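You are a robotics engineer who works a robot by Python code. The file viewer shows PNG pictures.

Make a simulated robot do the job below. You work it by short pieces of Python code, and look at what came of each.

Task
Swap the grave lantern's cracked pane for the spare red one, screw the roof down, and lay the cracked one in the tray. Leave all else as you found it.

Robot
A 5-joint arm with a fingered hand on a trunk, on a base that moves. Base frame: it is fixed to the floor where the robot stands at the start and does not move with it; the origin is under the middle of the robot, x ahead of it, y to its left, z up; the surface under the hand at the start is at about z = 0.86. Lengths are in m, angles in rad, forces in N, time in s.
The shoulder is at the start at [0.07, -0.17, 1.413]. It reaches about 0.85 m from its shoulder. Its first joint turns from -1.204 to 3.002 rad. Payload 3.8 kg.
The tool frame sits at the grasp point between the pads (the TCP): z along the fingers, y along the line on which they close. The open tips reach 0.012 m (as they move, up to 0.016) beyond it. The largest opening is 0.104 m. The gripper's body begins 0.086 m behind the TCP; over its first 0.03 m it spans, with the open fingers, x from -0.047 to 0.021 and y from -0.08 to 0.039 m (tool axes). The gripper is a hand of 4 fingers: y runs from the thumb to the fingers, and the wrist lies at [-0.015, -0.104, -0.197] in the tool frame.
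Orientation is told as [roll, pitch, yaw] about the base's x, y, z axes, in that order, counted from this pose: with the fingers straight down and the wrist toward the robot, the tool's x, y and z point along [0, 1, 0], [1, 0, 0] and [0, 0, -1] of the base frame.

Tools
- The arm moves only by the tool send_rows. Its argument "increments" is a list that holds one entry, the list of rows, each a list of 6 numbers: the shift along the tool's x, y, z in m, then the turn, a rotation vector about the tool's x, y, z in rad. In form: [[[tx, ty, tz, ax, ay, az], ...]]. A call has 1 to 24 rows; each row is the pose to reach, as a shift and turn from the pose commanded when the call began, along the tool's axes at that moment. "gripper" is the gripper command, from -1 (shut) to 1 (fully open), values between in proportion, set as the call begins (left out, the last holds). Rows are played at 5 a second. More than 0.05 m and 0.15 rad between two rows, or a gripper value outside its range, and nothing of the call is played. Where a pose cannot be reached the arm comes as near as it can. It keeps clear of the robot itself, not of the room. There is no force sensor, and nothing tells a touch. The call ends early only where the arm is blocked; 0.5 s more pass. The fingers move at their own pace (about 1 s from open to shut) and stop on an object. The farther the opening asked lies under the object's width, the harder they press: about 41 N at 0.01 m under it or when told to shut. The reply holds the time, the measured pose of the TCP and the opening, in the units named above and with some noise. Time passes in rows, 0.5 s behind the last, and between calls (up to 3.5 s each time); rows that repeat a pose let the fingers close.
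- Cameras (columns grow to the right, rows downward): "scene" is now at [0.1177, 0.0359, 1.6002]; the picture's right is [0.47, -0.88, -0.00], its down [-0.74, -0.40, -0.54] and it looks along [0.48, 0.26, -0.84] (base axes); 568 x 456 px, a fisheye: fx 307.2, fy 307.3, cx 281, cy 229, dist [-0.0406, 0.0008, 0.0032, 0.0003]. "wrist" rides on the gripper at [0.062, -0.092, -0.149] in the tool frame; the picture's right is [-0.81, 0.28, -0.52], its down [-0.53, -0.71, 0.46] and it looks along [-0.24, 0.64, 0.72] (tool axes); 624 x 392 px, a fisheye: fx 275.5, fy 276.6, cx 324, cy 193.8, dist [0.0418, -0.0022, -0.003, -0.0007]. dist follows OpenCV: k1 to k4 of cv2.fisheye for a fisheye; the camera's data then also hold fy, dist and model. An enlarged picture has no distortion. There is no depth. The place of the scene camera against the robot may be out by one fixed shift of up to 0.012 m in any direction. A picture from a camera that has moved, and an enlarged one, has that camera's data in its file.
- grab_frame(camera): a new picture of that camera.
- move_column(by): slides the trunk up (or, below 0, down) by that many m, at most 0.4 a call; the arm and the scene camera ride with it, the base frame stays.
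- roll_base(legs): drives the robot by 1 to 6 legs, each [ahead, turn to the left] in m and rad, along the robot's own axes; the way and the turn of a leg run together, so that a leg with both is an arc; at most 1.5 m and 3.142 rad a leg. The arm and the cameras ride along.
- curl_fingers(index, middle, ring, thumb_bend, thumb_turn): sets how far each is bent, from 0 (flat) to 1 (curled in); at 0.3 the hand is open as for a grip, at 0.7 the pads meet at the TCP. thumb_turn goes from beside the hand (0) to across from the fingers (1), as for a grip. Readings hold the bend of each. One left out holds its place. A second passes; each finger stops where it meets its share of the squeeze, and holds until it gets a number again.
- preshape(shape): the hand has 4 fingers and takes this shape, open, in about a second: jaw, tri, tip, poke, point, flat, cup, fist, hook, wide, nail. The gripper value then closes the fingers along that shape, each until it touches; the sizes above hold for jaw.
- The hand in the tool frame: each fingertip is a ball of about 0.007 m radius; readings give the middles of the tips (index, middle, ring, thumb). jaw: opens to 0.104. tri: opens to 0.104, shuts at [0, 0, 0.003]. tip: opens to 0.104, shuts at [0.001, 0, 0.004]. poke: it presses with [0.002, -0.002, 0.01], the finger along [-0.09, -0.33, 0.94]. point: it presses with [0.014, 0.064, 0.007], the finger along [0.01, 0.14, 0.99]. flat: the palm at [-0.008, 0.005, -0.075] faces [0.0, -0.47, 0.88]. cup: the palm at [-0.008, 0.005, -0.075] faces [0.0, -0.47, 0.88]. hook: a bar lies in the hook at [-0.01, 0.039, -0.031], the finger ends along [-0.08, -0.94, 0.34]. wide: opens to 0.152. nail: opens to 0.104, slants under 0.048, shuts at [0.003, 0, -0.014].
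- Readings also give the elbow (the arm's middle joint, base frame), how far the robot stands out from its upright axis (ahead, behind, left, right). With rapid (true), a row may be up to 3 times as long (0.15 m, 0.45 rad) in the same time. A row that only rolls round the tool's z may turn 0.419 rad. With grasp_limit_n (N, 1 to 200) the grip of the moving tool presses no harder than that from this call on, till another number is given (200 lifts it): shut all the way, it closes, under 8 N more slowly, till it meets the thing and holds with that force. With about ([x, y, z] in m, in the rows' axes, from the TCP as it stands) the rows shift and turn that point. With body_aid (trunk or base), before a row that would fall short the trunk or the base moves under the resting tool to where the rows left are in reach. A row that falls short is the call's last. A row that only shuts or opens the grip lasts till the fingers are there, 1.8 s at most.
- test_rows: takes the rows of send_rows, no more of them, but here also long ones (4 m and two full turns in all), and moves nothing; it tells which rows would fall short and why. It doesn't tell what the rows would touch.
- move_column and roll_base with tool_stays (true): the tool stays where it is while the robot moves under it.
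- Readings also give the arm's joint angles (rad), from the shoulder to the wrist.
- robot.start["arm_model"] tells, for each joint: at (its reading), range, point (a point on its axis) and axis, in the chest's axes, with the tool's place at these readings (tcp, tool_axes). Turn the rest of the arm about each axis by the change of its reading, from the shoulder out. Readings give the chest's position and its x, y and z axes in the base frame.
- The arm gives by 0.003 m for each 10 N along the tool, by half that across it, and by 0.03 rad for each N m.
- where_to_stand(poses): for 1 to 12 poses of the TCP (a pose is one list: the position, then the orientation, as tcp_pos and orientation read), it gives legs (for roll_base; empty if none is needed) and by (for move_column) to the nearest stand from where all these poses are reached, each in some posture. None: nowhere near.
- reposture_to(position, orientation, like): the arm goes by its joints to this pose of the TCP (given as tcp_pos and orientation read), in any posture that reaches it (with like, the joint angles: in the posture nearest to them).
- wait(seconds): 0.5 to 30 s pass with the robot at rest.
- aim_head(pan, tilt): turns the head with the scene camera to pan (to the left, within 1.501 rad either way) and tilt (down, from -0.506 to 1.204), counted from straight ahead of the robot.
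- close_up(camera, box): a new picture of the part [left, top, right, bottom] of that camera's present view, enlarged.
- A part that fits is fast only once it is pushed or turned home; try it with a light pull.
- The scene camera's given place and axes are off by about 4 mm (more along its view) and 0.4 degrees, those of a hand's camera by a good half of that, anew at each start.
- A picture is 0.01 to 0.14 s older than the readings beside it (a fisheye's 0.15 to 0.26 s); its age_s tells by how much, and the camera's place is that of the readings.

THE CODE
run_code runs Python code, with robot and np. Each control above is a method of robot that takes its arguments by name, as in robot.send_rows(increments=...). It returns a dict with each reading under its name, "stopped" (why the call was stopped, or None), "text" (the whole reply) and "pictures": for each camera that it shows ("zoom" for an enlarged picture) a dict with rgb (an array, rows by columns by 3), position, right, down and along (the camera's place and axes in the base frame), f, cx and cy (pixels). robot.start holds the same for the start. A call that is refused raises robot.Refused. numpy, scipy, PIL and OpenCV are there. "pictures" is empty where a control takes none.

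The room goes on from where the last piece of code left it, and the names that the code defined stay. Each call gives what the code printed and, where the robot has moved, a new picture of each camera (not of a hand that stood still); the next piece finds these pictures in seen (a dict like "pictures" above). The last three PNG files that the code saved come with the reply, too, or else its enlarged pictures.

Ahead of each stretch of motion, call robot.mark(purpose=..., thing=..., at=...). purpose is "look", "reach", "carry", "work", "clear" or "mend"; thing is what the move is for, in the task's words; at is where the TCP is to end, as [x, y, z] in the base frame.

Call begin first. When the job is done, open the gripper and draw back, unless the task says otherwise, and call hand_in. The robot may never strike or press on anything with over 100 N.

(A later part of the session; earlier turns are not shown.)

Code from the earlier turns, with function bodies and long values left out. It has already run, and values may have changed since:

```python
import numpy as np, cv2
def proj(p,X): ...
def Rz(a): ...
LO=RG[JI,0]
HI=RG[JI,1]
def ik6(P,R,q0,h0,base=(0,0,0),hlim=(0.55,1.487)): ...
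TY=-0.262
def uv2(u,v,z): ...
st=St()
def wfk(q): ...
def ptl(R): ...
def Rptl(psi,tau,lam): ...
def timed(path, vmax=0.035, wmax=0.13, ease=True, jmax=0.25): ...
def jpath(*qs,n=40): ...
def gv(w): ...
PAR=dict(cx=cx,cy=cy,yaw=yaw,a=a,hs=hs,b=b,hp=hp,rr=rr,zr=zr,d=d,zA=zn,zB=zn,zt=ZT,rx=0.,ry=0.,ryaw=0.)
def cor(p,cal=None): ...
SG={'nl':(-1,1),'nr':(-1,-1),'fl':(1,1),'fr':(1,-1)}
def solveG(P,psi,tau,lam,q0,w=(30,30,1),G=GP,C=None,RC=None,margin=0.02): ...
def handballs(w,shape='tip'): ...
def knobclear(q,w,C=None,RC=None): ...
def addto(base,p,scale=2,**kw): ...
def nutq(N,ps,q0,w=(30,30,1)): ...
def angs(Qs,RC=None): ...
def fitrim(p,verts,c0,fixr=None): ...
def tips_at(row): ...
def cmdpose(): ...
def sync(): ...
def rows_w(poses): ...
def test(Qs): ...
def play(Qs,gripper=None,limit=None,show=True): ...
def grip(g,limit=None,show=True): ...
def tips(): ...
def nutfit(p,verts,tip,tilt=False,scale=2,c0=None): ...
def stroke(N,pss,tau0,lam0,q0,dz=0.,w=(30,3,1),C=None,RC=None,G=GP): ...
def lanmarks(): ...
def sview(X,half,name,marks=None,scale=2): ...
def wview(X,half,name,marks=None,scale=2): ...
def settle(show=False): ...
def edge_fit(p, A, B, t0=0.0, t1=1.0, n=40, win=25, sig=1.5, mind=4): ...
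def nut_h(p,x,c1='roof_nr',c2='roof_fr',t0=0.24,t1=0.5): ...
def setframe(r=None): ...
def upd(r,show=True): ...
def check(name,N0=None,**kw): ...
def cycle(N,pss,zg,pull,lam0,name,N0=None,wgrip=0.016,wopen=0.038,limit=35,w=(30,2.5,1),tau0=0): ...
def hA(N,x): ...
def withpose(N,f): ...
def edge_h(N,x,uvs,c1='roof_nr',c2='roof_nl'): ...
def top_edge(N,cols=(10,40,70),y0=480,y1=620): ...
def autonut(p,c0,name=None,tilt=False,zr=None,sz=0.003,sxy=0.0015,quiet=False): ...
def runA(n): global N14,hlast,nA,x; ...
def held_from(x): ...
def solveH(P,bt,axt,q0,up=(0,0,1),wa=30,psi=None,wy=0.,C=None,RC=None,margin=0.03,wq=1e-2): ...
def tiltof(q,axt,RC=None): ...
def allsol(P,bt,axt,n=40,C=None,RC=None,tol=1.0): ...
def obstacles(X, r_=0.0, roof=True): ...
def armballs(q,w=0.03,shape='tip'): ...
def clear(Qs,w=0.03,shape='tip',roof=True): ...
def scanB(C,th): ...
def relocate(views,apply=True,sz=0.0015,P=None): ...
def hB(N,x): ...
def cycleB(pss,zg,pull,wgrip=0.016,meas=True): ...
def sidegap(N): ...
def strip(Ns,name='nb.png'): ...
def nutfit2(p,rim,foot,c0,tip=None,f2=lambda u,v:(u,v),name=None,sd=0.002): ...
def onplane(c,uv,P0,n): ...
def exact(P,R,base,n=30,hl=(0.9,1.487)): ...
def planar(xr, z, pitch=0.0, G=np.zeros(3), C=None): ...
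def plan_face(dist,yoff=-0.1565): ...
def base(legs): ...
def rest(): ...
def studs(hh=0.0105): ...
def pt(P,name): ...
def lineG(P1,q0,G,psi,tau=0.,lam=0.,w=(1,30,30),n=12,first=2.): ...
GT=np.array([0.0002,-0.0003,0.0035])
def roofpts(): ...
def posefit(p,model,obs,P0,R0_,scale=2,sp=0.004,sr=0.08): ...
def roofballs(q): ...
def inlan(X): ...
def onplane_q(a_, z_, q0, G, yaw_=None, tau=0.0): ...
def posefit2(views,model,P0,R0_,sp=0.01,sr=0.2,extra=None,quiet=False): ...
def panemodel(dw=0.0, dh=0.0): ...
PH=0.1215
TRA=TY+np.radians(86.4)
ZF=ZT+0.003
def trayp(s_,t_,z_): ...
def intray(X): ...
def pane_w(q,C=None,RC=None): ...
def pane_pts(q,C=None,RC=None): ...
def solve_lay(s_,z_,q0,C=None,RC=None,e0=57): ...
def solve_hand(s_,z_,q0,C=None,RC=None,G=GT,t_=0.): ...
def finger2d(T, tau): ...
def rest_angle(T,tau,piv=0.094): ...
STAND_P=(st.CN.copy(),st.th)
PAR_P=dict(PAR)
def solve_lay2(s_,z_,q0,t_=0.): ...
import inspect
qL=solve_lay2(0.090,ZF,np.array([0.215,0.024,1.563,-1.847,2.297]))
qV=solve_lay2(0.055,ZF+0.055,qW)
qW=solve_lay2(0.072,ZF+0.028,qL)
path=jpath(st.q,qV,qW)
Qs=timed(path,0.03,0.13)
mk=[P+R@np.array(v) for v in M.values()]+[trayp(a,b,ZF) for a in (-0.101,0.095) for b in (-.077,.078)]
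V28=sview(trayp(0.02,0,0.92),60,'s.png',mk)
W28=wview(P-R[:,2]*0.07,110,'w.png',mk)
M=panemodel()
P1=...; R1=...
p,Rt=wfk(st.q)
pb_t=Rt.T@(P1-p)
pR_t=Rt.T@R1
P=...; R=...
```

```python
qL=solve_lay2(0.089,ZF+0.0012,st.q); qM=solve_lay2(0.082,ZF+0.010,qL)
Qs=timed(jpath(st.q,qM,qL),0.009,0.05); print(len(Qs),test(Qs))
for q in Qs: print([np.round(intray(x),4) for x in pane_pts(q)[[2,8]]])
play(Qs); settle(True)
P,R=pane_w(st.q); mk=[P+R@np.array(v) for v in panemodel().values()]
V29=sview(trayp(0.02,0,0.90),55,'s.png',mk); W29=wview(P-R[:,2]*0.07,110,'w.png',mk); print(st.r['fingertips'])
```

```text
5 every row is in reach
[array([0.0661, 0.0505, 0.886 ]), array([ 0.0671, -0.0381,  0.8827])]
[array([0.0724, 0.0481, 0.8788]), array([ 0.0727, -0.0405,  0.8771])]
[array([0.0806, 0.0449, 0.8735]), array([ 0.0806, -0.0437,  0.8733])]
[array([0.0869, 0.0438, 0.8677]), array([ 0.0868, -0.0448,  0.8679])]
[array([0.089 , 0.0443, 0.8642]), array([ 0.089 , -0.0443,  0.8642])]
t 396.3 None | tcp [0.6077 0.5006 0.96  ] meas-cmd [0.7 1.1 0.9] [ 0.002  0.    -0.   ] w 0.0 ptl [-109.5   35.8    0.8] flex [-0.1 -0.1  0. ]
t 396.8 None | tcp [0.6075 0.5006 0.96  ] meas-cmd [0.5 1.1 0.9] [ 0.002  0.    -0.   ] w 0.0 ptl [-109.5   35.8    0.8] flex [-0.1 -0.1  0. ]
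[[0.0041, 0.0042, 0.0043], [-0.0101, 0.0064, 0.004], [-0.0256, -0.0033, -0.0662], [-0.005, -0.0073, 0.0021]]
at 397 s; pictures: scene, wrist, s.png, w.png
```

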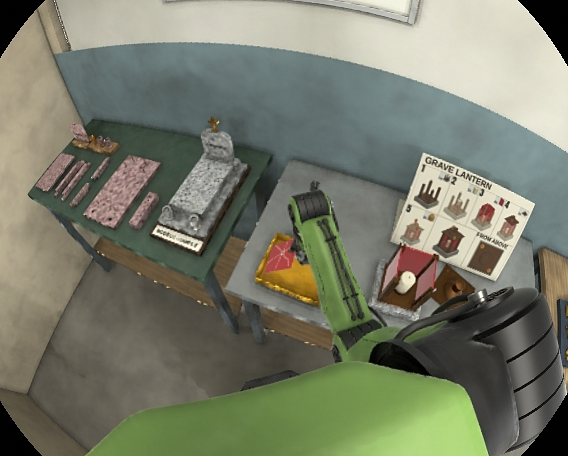

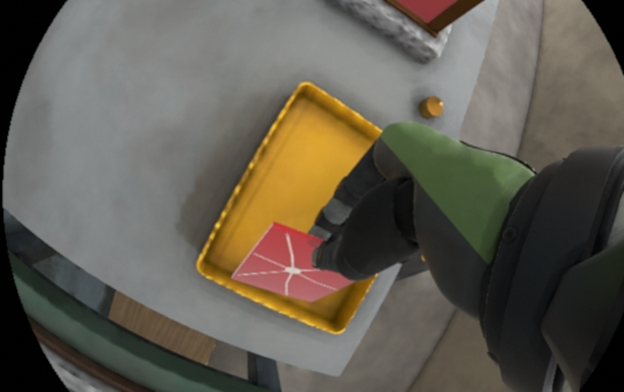

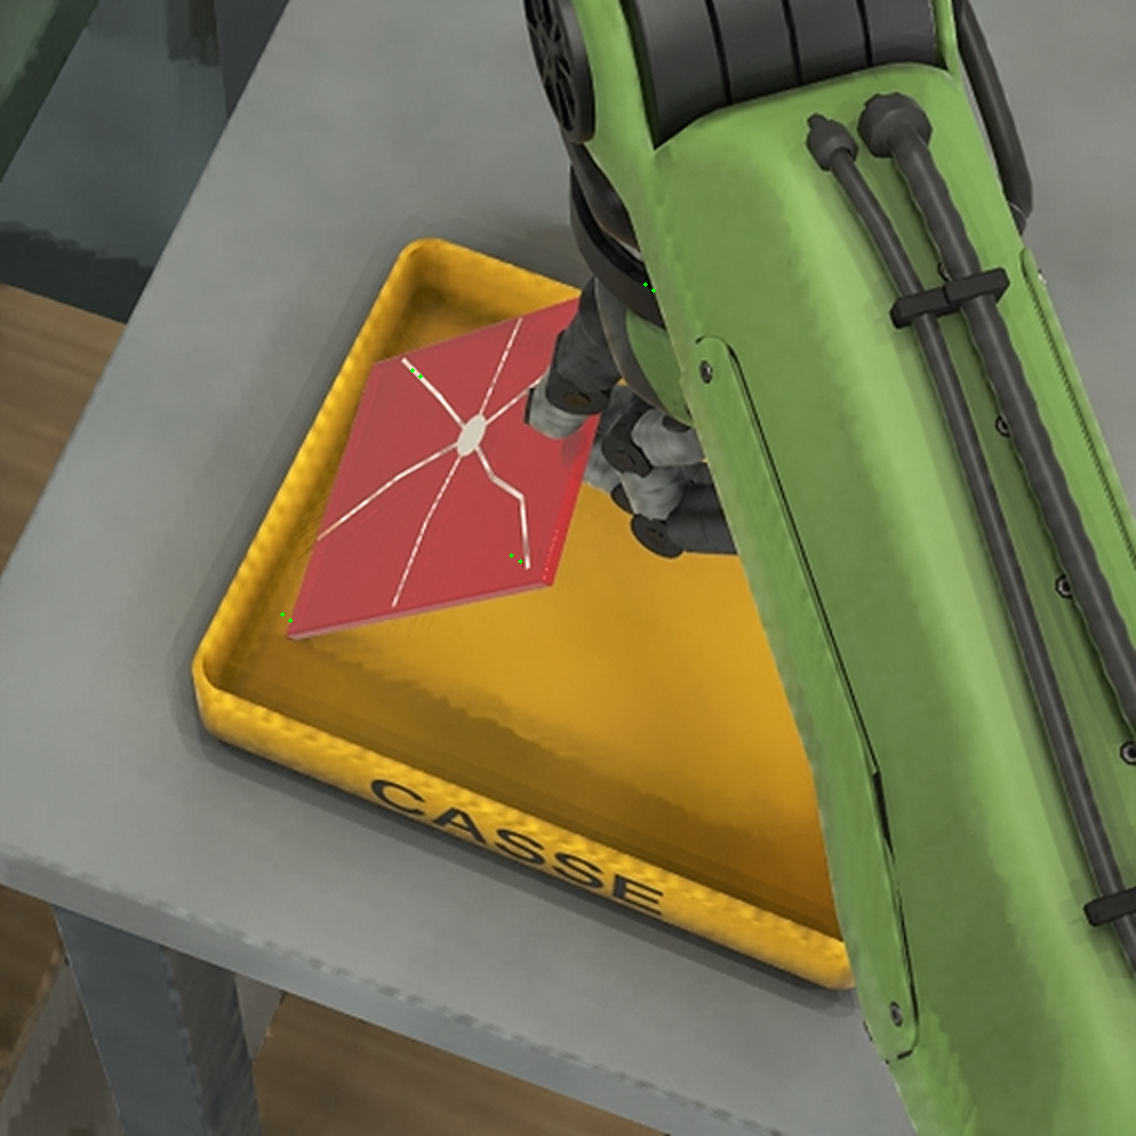

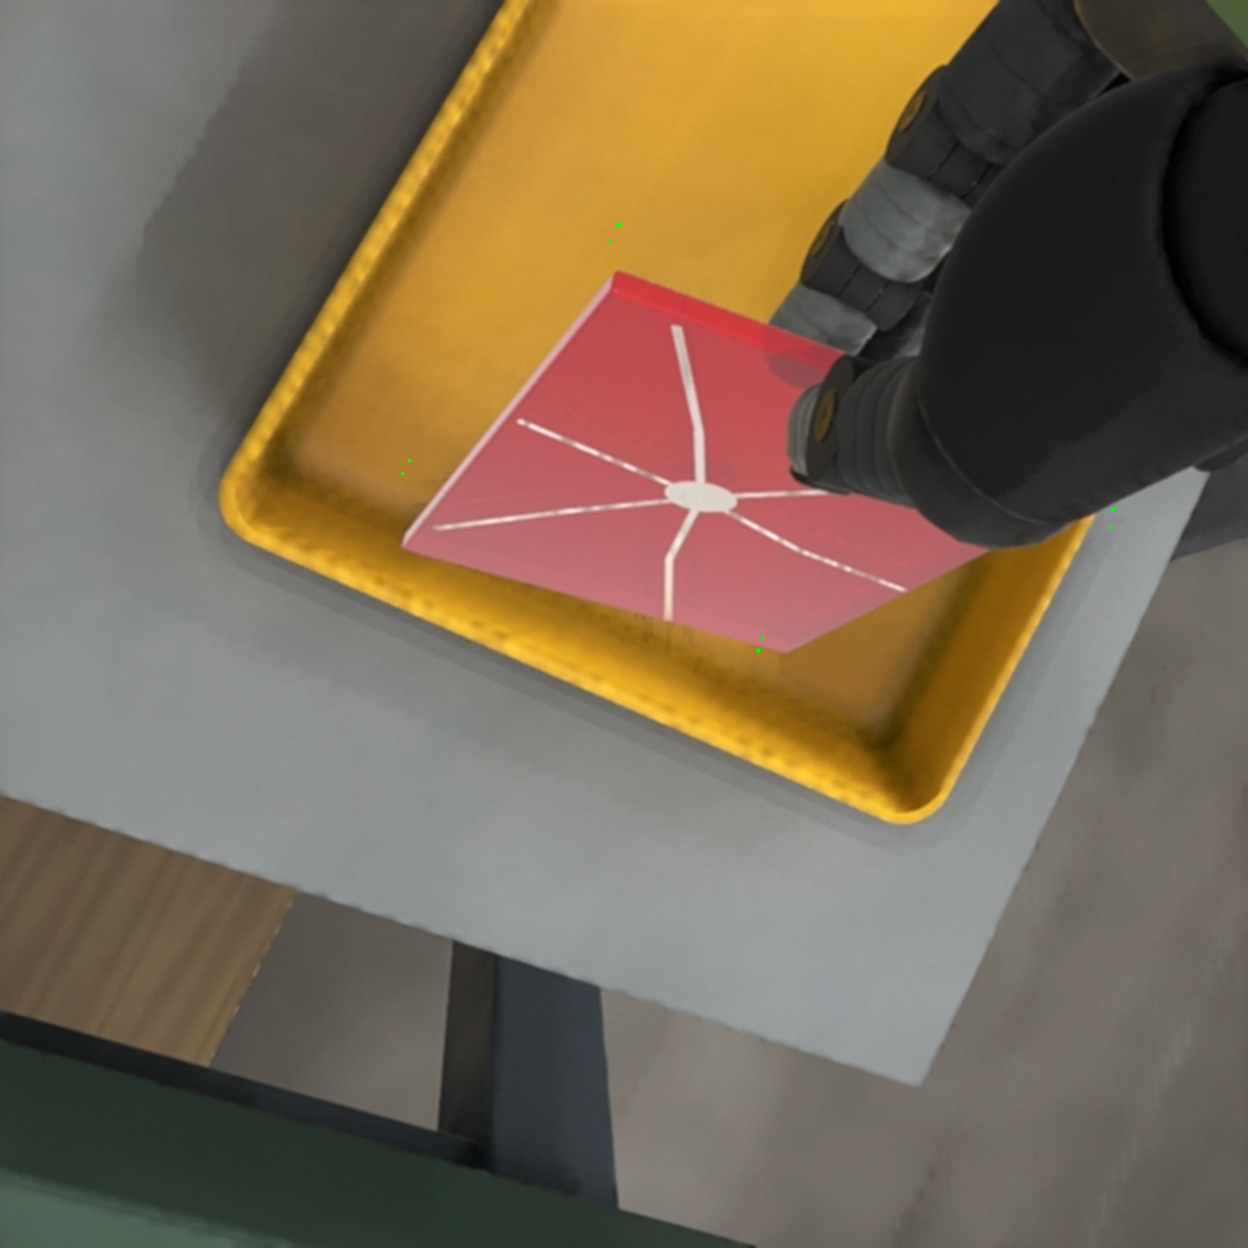

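```python
P1,R1,ex=posefit2([(V29,2,dict(tr=(542,580),trb=(550,587),br=(287,633),brb=(295,639),bl=(374,364,1.))),(W29,2,dict(tl=(612,290),tlb=(618,271),bl=(403,546),br=(786,653)))],panemodel,P,R,extra=[0.0003,0.0005])
p,Rt=wfk(st.q); pb_t=Rt.T@(P1-p); pR_t=Rt.T@R1; print(pb_t,np.round(pR_t,3))
print('top',intray(P1),'bot',intray(P1-R1[:,2]*PH),'elev',np.degrees(np.arcsin(R1[2,2])))
print([np.round(intray(x),4) for x in pane_pts(st.q)[[0,2,6,8]]])
for f_ in st.r['fingertips']: print(np.round(pR_t.T@(np.array(f_)-pb_t)*1000,1))
V29b=sview(trayp(0.09,0.04,0.87),20,'s.png')
```

```text
shift mm [ 1.5 -2.2  1.3] turn deg [-1.51  3.58 10.28] extra [-0.1 -0.6] res [-1.7  0.  -0.8 -2.1 -2.2  0.6 -1.9 -1.2 -1.7 -1.2  1.2 -0.9 -0.3 -0.6 -0.8  1.2  2.1 -4.7] sd [0.1 0.1 0.4] [0.12 0.1  0.09]
[-0.0088 -0.0006 -0.0054] [[ 0.188  0.981  0.056]
 [ 0.98  -0.19   0.051]
 [ 0.06   0.045 -0.997]]
top [0.017  0.0022 0.9637] bot [0.0928 0.0061 0.8688] elev 51.33374155410378
[array([0.01  , 0.0458, 0.9598]), array([0.0858, 0.0497, 0.865 ]), array([ 0.024 , -0.0413,  0.9675]), array([ 0.0999, -0.0375,  0.8726])]
[ 7.7 12.2 -8.7]
[ 7.2 -2.1 -9.1]
[ -9.4 -18.7  59.6]
[-5.4  5.4 -7.6]
at 397 s; pictures: s.png
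```

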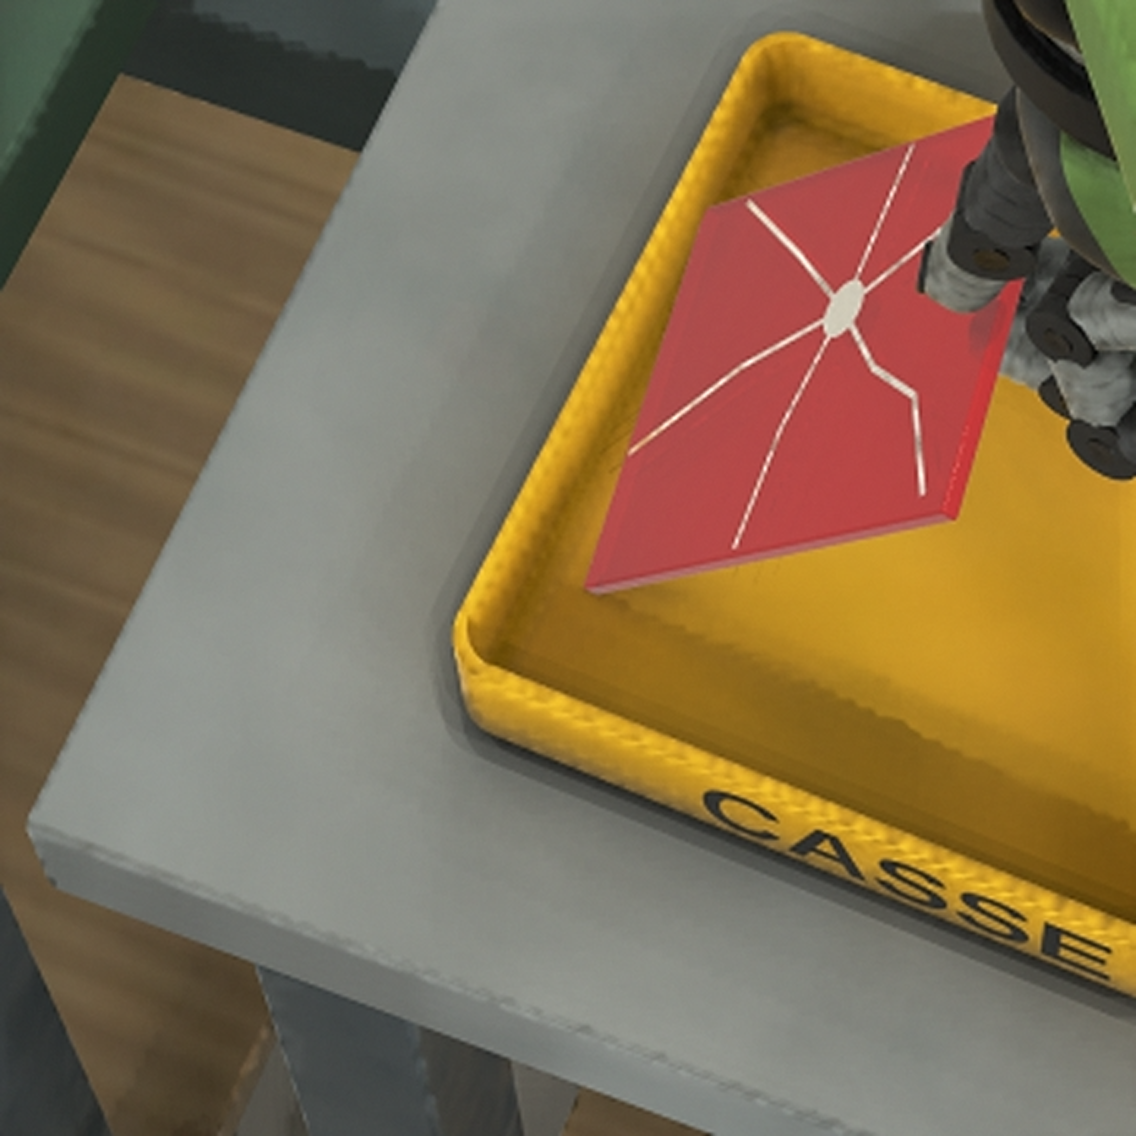

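```python
FT=np.array([-0.0025,0.0227,0.0037])   # middle of index and middle tips at 31 mm opening
p,Rt=wfk(st.q); f0=intray(p+Rt@FT); piv=np.array([0.088,ZF]); d=np.array([f0[0]-piv[0],f0[2]-piv[1]]); print(f0,np.linalg.norm(d),np.degrees(np.arctan2(d[1],-d[0])))
def fing(rad,ang,q0,t_=0.004): return solve_hand(piv[0]-rad*np.cos(ang),piv[1]+rad*np.sin(ang),q0,G=FT,t_=t_)
a0=np.arctan2(d[1],-d[0]); q1=fing(0.1095,a0-0.02,st.q); print(np.round(st.q,3),np.round(q1,3),np.degrees(ptl(wfk(q1)[1])))
q=q1
for a in np.radians([35,25,15,10,6.0]):
    q=fing(0.1095,a,q); p,Rt=wfk(q); print(np.round(q,3),np.round(intray(p+Rt@FT),4),np.degrees(ptl(Rt)).round(1),clear([q],0.031,'tri',False))
for rad in (0.12,0.135):
    q=solve_hand(piv[0]-rad,ZF+0.0105,q,G=FT,t_=0.004); p,Rt=wfk(q); print(np.round(q,3),np.round(intray(p+Rt@FT),4),np.degrees(ptl(Rt)).round(1),clear([q],0.031,'tri',False))
    X,r_=armballs(q,0.031,'tri'); L=np.array([intray(x) for x in X]); 
    drim=np.hypot(L[:,0]+0.101,np.maximum(L[:,2]-0.892,0))-r_; print('right rim',drim[np.abs(L[:,1])<0.09].min())
```

```text
[ 0.0032 -0.004   0.9428] 0.11640497121068469 43.25768849853689
[ 0.177  0.025  1.617 -1.8    2.317] [ 0.167  0.013  1.607 -1.785  2.296] [-108.6115   36.0391   -0.0002]
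[ 0.155  0.023  1.587 -1.761  2.294] [-0.0017  0.004   0.9258] [-108.6   35.2   -0. ] {'lantern': 0.151, 'rack': 0.417, 'card': 0.508, 'table': 0.058}
[ 0.141  0.034  1.546 -1.717  2.292] [-0.0112  0.004   0.9093] [-108.6   34.4   -0. ] {'lantern': 0.144, 'rack': 0.412, 'card': 0.508, 'table': 0.042}
[ 0.133  0.041  1.493 -1.662  2.292] [-0.0178  0.004   0.8913] [-108.6   33.9   -0. ] {'lantern': 0.136, 'rack': 0.409, 'card': 0.482, 'table': 0.024}
[ 0.132  0.043  1.462 -1.631  2.291] [-0.0198  0.004   0.882 ] [-108.6   33.7   -0. ] {'lantern': 0.132, 'rack': 0.409, 'card': 0.481, 'table': 0.015}
[ 0.132  0.044  1.434 -1.605  2.291] [-0.0209  0.004   0.8744] [-108.6   33.7   -0. ] {'lantern': 0.13, 'rack': 0.409, 'card': 0.481, 'table': 0.007}
[ 0.119  0.057  1.447 -1.616  2.29 ] [-0.032   0.004   0.8735] [-108.6   32.7    0. ] {'lantern': 0.125, 'rack': 0.403, 'card': 0.48, 'table': 0.007}
right rim 0.019347442539724237
[ 0.1    0.075  1.468 -1.634  2.288] [-0.047   0.004   0.8735] [-108.6   31.3    0. ] {'lantern': 0.119, 'rack': 0.396, 'card': 0.48, 'table': 0.007}
right rim 0.006205633677292167
at 397 s; pictures: none, as the robot has not moved
```

```python
q1=fing(0.1095,np.radians(43),st.q); q2=fing(0.1095,np.radians(37),q1); q3=fing(0.1095,np.radians(32),q2)
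Qs=[st.q.copy(),st.q.copy(),(st.q+q1)/2,q1,(q1+q2)/2,q2,q3]
print(test(Qs))
play(Qs,gripper=gv(0.031)); settle(True); print(st.r['fingertips'])
V30=sview(trayp(0.03,0,0.89),45,'s.png'); W30=wview(trayp(0.03,0,0.89),110,'w.png')
```

```text
every row is in reach
t 399.7 None | tcp [0.5959 0.4966 0.9368] meas-cmd [-0.8  1.9 -0.3] [0.006 0.    0.006] w 0.032 ptl [-108.3   35.3   -0.2] flex [-0.1 -0.2  0. ]
t 400.2 None | tcp [0.5958 0.4966 0.9368] meas-cmd [-0.9  1.9 -0.3] [ 0.002 -0.001  0.002] w 0.032 ptl [-108.5   35.1    0. ] flex [ 0.  -0.1  0. ]
[[0.0091, 0.0226, 0.0046], [-0.009, 0.0226, 0.0036], [-0.025, -0.007, -0.055], [-0.0003, -0.0227, 0.0032]]
at 400 s; pictures: scene, wrist, s.png, w.png
```

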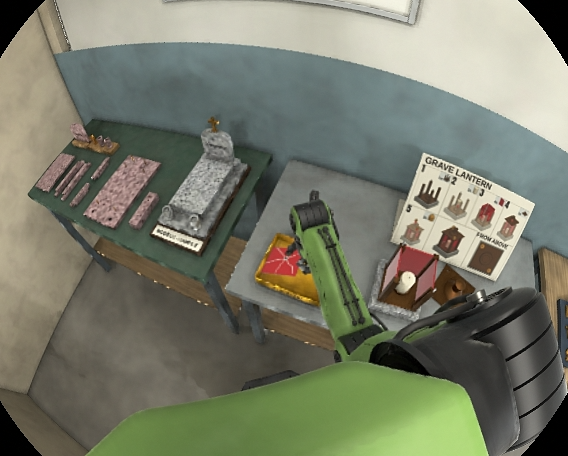

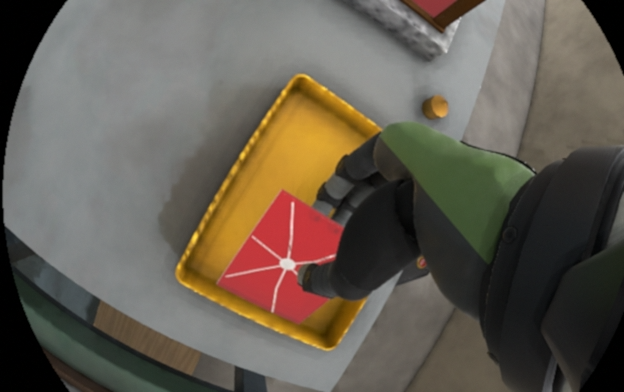

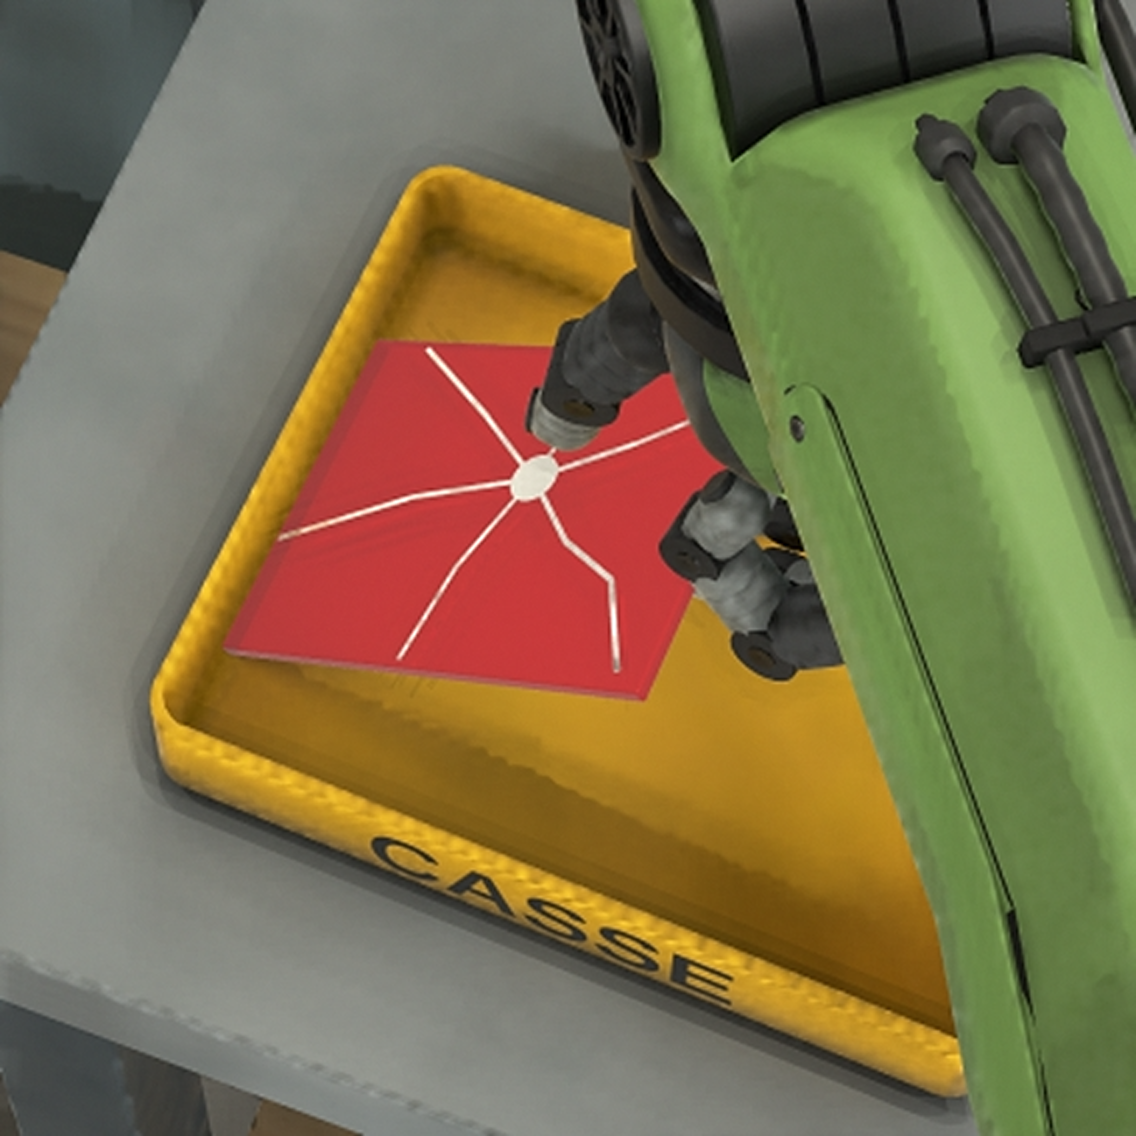

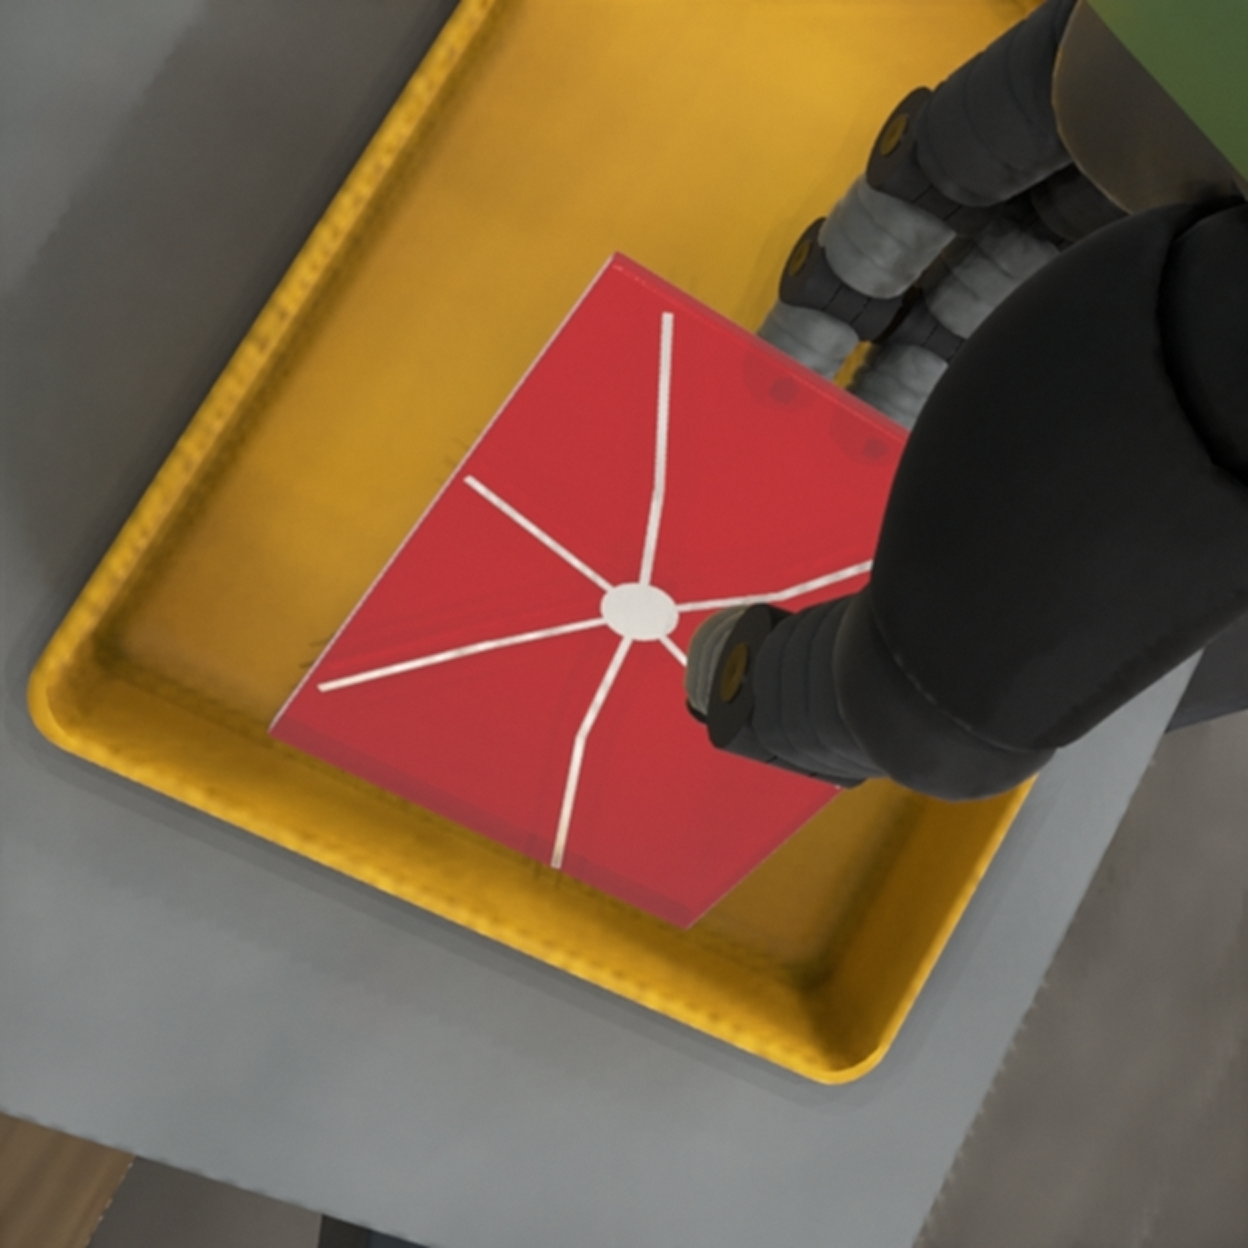

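```python
e=np.radians(35); B0=trayp(0.096,0.005,ZF+0.001); zdir=Rz(TRA)@[-np.cos(e),0,np.sin(e)]; ydir=Rz(TRA)@[0,-1,0]; R0=np.c_[np.cross(ydir,zdir),ydir,zdir]; print(R0[:,0])
P1,R1,ex=posefit2([(V30,2,dict(tr=(641,693),trb=(644,701),br=(224,648),brb=(229,655),bl=(378,340,1.))),(W30,2,dict(tl=(611,263),tlb=(617,252),bl=(269,733),br=(686,928)))],panemodel,B0+zdir*PH,R0,extra=[0.0003,0.0005])
print('top',intray(P1),'bot',intray(P1-R1[:,2]*PH),'elev',np.degrees(np.arcsin(R1[2,2])))
p,Rt=wfk(st.q)
for f_ in st.r['fingertips']: print(np.round(R1.T@(p+Rt@np.array(f_)-P1)*1000,1))
print(intray(p+Rt@FT))
```

```text
[-0.1831 -0.5436 -0.8192]
shift mm [ 3.5 -0.4 -1.2] turn deg [-0.84  1.94  1.29] extra [ 0.  -0.2] res [-2.6 -0.   1.1 -0.5 -2.4 -0.9 -0.4 -0.9 -0.8 -0.9  1.1 -0.8 -1.  -0.5  0.6  0.8  1.4 -2.9] sd [0.1 0.1 0.4] [0.18 0.12 0.07]
top [-0.0045  0.0054  0.9301] bot [0.0973 0.0072 0.8638] elev 33.06491612692486
[ 8.3 12.9 -5.3]
[ 7.5 -5.2 -4.7]
[-42.2 -20.8  38.3]
[-34.4   4.7 -21.1]
[-0.0049  0.004   0.921 ]
at 400 s; pictures: none, as the robot has not moved
```

```python
piv=np.array([0.0973,ZF]); p,Rt=wfk(st.q); f0=intray(p+Rt@FT); d=np.array([f0[0]-piv[0],f0[2]-piv[1]]); a0=np.arctan2(d[1],-d[0]); print(np.linalg.norm(d),np.degrees(a0))
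Qs=[]; q=st.q.copy()
for rad,a in [(0.1155,28.5),(0.113,25.5),(0.112,21.5),(0.112,17),(0.112,12.5),(0.112,9),(0.112,6.5),(0.113,5.1)]:
    q=fing(rad,np.radians(a),q); Qs.append(q)
for rad in (0.117,0.121,0.124,0.1265,0.129,0.132,0.136):
    q=solve_hand(piv[0]-rad,ZF+0.0098,q,G=FT,t_=0.004); Qs.append(q)
for s_,z_ in ((-0.040,0.880),(-0.040,0.895),(-0.040,0.91)):
    q=solve_hand(s_,z_,q,G=FT,t_=0.004); Qs.append(q)
print(test(Qs))
for q in Qs:
    X,r_=armballs(q,0.031,'tri'); L=np.array([intray(x) for x in X]); p,Rt=wfk(q)
    drim=np.hypot(L[:,0]+0.101,np.maximum(L[:,2]-0.892,0))-r_; print(np.round(intray(p+Rt@FT),4),'right rim %.3f'%drim[np.abs(L[:,1])<0.09].min(),'floor %.4f'%(L[:,2]-r_-ZF).min())
play(Qs[:9]); 
robot.mark(purpose='clear',thing='cracked pane',at=[float(v) for v in wfk(Qs[-1])[0]])
play(Qs[9:]); settle(True)
V31=sview(trayp(0.0,0,0.88),50,'s.png'); W31=wview(trayp(0.02,0,0.87),130,'w.png')
```

```text
0.11749025305183901 29.595964439787966
every row is in reach
[-0.0042  0.004   0.9181] right rim 0.062 floor 0.0477
[-0.0047  0.004   0.9116] right rim 0.058 floor 0.0413
[-0.0069  0.004   0.904 ] right rim 0.052 floor 0.0337
[-0.0098  0.004   0.8957] right rim 0.046 floor 0.0255
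[-0.012   0.004   0.8872] right rim 0.042 floor 0.0170
[-0.0133  0.004   0.8805] right rim 0.038 floor 0.0103
[-0.014   0.004   0.8757] right rim 0.036 floor 0.0055
[-0.0153  0.004   0.873 ] right rim 0.034 floor 0.0029
[-0.0197  0.004   0.8728] right rim 0.030 floor 0.0027
[-0.0237  0.004   0.8728] right rim 0.027 floor 0.0028
[-0.0267  0.004   0.8728] right rim 0.024 floor 0.0029
[-0.0292  0.004   0.8728] right rim 0.022 floor 0.0030
[-0.0317  0.004   0.8728] right rim 0.019 floor 0.0030
[-0.0347  0.004   0.8728] right rim 0.017 floor 0.0031
[-0.0387  0.004   0.8728] right rim 0.013 floor 0.0031
[-0.04   0.004  0.88 ] right rim 0.014 floor 0.0103
[-0.04   0.004  0.895] right rim 0.021 floor 0.0253
[-0.04   0.004  0.91 ] right rim 0.032 floor 0.0403
t 402.3 None | tcp [0.5918 0.4821 0.8884] meas-cmd [-0.3  1.1 -0.1] [0.946 1.681 1.047] w 0.0302 ptl [-131.    31.9 -137.2] flex [ 0.1 -0.1  0. ]
t 404.7 None | tcp [0.5857 0.4626 0.9242] meas-cmd [-0.1  0.3 -0.9] [0.955 1.723 0.974] w 0.0316 ptl [-130.3   29.7 -136.3] flex [-0.1  0.   0. ]
t 405.2 None | tcp [0.5857 0.4625 0.924 ] meas-cmd [-0.1  0.2 -1.1] [0.955 1.723 0.974] w 0.0316 ptl [-130.3   29.7 -136.3] flex [-0.2 -0.1  0. ]
at 405 s; pictures: scene, wrist, s.png, w.png
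```

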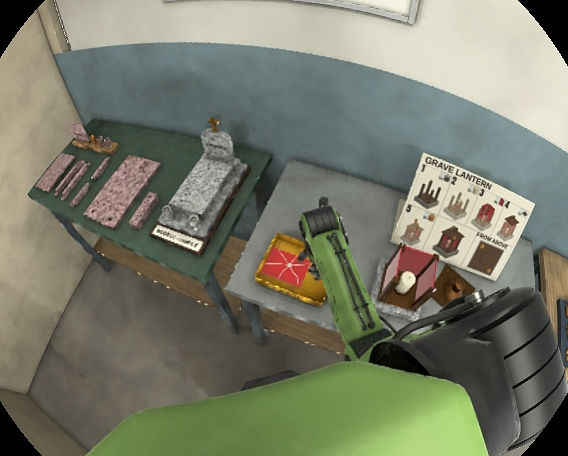

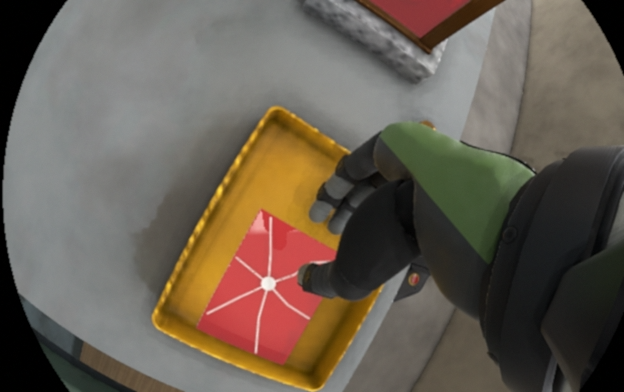

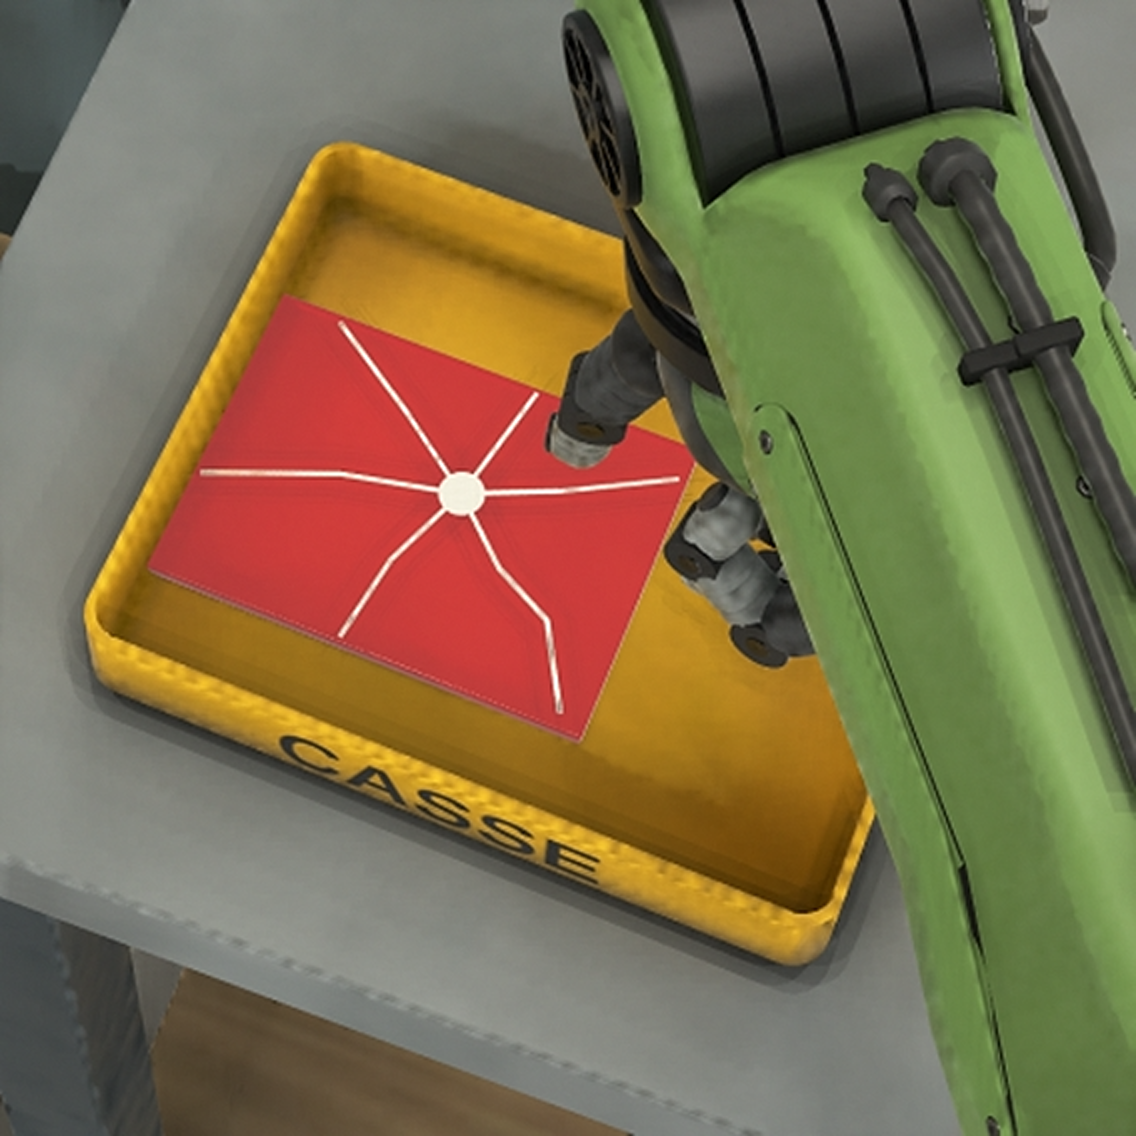

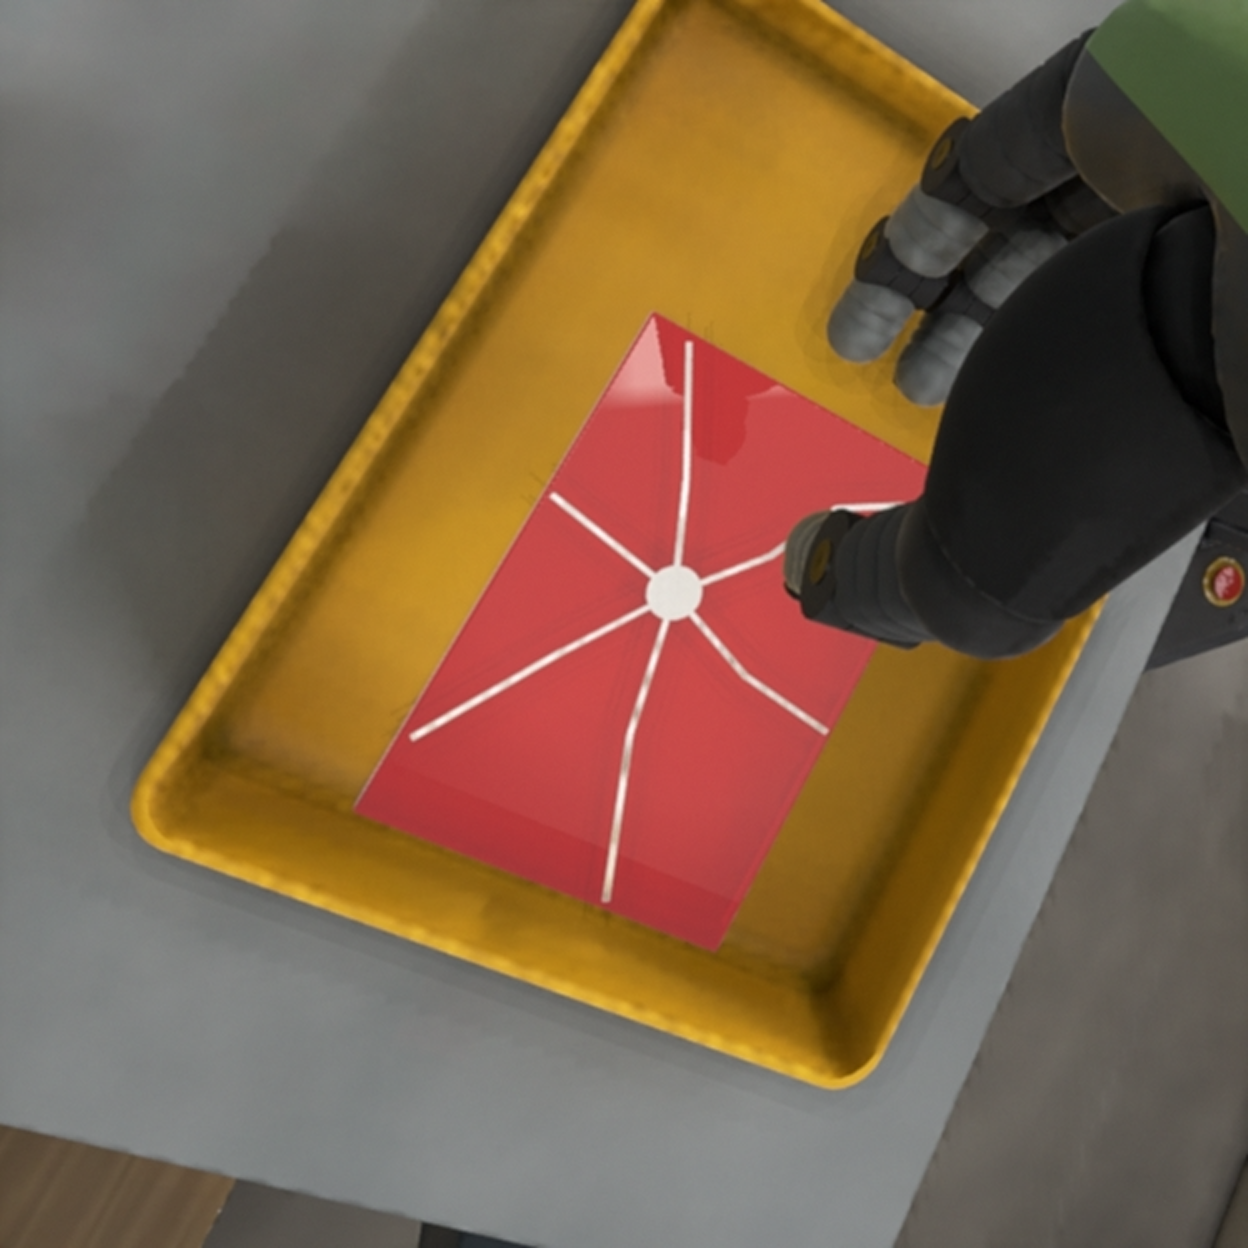

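```python
import types
used={}
def names_of(c):
    s=set(c.co_names)
    for k in c.co_consts:
        if isinstance(k,types.CodeType): s|=names_of(k)
    return s
G_=globals()
for n,f in list(G_.items()):
    if isinstance(f,types.FunctionType) and f.__globals__ is G_:
        for k in names_of(f.__code__):
            if k in G_ and not isinstance(G_[k],(types.FunctionType,types.ModuleType,type)): used.setdefault(k,[]).append(n)
for k,v in used.items(): print(k,v[:6])
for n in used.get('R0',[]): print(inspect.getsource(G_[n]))
```

```text
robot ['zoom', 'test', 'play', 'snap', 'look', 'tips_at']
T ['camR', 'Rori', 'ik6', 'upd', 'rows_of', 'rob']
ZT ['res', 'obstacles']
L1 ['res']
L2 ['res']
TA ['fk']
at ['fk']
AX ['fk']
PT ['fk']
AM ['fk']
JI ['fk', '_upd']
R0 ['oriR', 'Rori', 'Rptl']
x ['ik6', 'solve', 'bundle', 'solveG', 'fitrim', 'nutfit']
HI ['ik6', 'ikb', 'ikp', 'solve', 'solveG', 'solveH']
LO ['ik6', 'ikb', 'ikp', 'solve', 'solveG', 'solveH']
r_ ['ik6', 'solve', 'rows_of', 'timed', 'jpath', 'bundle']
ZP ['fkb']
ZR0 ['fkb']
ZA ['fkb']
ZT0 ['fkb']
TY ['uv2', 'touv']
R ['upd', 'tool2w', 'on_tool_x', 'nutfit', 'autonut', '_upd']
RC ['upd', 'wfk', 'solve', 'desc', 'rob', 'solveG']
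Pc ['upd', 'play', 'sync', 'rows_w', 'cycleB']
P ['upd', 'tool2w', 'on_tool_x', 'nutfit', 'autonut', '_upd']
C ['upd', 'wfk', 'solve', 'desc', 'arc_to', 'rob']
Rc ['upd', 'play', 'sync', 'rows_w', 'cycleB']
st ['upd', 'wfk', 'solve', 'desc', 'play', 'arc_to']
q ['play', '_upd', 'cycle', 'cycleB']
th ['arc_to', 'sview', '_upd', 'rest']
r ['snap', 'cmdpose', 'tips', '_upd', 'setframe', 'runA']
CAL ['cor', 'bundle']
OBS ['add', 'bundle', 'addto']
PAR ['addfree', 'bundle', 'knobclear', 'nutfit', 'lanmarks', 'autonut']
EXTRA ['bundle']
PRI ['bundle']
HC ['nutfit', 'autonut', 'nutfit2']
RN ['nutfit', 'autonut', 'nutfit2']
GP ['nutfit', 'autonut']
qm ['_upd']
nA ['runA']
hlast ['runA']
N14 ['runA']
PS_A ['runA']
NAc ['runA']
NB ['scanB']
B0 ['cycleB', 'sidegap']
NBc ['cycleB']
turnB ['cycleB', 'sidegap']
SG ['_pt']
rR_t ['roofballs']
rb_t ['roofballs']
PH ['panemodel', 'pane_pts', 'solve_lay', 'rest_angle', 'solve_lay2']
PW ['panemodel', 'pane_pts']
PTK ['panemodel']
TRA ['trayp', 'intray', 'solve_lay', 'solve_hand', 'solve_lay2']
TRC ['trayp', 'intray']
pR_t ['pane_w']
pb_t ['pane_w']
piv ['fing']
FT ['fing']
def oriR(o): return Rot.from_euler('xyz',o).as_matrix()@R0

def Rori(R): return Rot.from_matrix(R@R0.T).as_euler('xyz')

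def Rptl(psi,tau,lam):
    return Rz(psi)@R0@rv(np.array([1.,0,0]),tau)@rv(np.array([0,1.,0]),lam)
at 405 s; pictures: none, as the robot has not moved
```

```python
R0=np.array([[0,1.,0],[1,0,0],[0,0,-1]]); upd(st.r)
print(STAND_P,PAR_P,PAR,SG)
```

```text
t 405.2 None | tcp [0.5857 0.4625 0.924 ] meas-cmd [-0.1  0.2 -1.1] [-0.     0.003 -0.001] w 0.0316 ptl [-108.7   31.6   -0.2] flex [-0.2 -0.1  0. ]
(array([0.1044, 0.4688, 1.4749]), np.float64(-0.252473065621971)) {'cx': np.float64(0.5475495747270522), 'cy': np.float64(0.1908501933458675), 'yaw': np.float64(-0.2514415587851578), 'a': 0.0736069785579249, 'hs': np.float64(0.8945668766606885), 'b': 0.05895182915687614, 'hp': np.float64(0.9017123633650104), 'rr': 0.06760289354861064, 'zr': np.float64(1.0304359057792567), 'd': 0.050845771824135244, 'zA': np.float64(1.059171455687017), 'zB': np.float64(1.0592234117948134), 'zt': np.float64(0.8612569358854403), 'rx': -9.785133108099416e-05, 'ry': 2.624753974242457e-05, 'ryaw': -0.002703222716155875, 'tc.x': 0.7739584379004663, 'tc.y': -0.4745337103097968, 'tc.z': 0.8595580457008728, 'cb.x': 0.597915706302125, 'cb.y': -0.20006632580908984, 'cb.z': 0.8612166332169375} {'cx': np.float64(0.5475495747270522), 'cy': np.float64(0.1908501933458675), 'yaw': np.float64(-0.2514415587851578), 'a': 0.0736069785579249, 'hs': np.float64(0.8945668766606885), 'b': 0.05895182915687614, 'hp': np.float64(0.9017123633650104), 'rr': 0.06760289354861064, 'zr': np.float64(1.0304359057792567), 'd': 0.050845771824135244, 'zA': np.float64(1.059171455687017), 'zB': np.float64(1.0592234117948134), 'zt': np.float64(0.8612569358854403), 'rx': -9.785133108099416e-05, 'ry': 2.624753974242457e-05, 'ryaw': -0.002703222716155875, 'tc.x': 0.7739584379004663, 'tc.y': -0.4745337103097968, 'tc.z': 0.8595580457008728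, 'cb.x': 0.597915706302125, 'cb.y': -0.20006632580908984, 'cb.z': 0.8612166332169375} {'nl': (-1, 1), 'nr': (-1, -1), 'fl': (1, 1), 'fr': (1, -1)}
at 405 s; pictures: none, as the robot has not moved
```

```python
thP=np.radians(-15.0); bxy=np.array(st.r['robot x, y, heading']); print(bxy,st.C,np.degrees(st.th))
SP_=uv2(0.457,-0.029,0.9855-0.024); Rg=Rptl(TY-np.pi/2,np.radians(-3.5),0.)
print(np.round(Rg,3))
sols=exact(SP_-Rg@GT,Rg,(st.C[0],st.C[1],thP)); 
for x_ in sols: print(np.round(x_,3))
```

```text
[0.1068 0.4656 0.403 ] [0.1038 0.4683 1.4751] 23.052646904159403
[[ 0.966 -0.259 -0.016]
 [-0.259 -0.964 -0.059]
 [ 0.     0.061 -0.998]]
at 405 s; pictures: none, as the robot has not moved
```

```python
print(LO,HI)
for tau_ in (2,1,0,-1,-2,-3,-3.5):
    Rg=Rptl(TY-np.pi/2,np.radians(tau_),0.)
    x_,e1,e2=ik6(SP_-Rg@GT,Rg,np.array([0.32,0.67,1.55,-1.81,1.37]),1.36,base=(st.C[0],st.C[1],thP),hlim=(0.9,1.487)); print(tau_,np.round(x_,3),round(e1,4),round(np.degrees(e2),2))
```

```text
[-1.1519 -0.4014  0.0349 -2.0071 -3.002 ] [2.9671 2.5656 2.5133 2.0071 3.002 ]
2 [ 0.314  0.634  1.431 -1.687  1.387  1.384] 0.0 0.0
1 [ 0.324  0.654  1.489 -1.75   1.376  1.36 ] 0.0 0.0
0 [ 0.342  0.674  1.546 -1.817  1.36   1.334] 0.0 0.0
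-1 [ 0.372  0.698  1.602 -1.893  1.335  1.303] 0.0 0.0
-2 [ 0.432  0.728  1.664 -1.995  1.289  1.259] 0.0 0.0
-3 [ 0.435  0.737  1.683 -2.007  1.284  1.251] 0.0009 0.57
-3.5 [ 0.432  0.74   1.69  -2.007  1.286  1.25 ] 0.0014 0.88
at 405 s; pictures: none, as the robot has not moved
```

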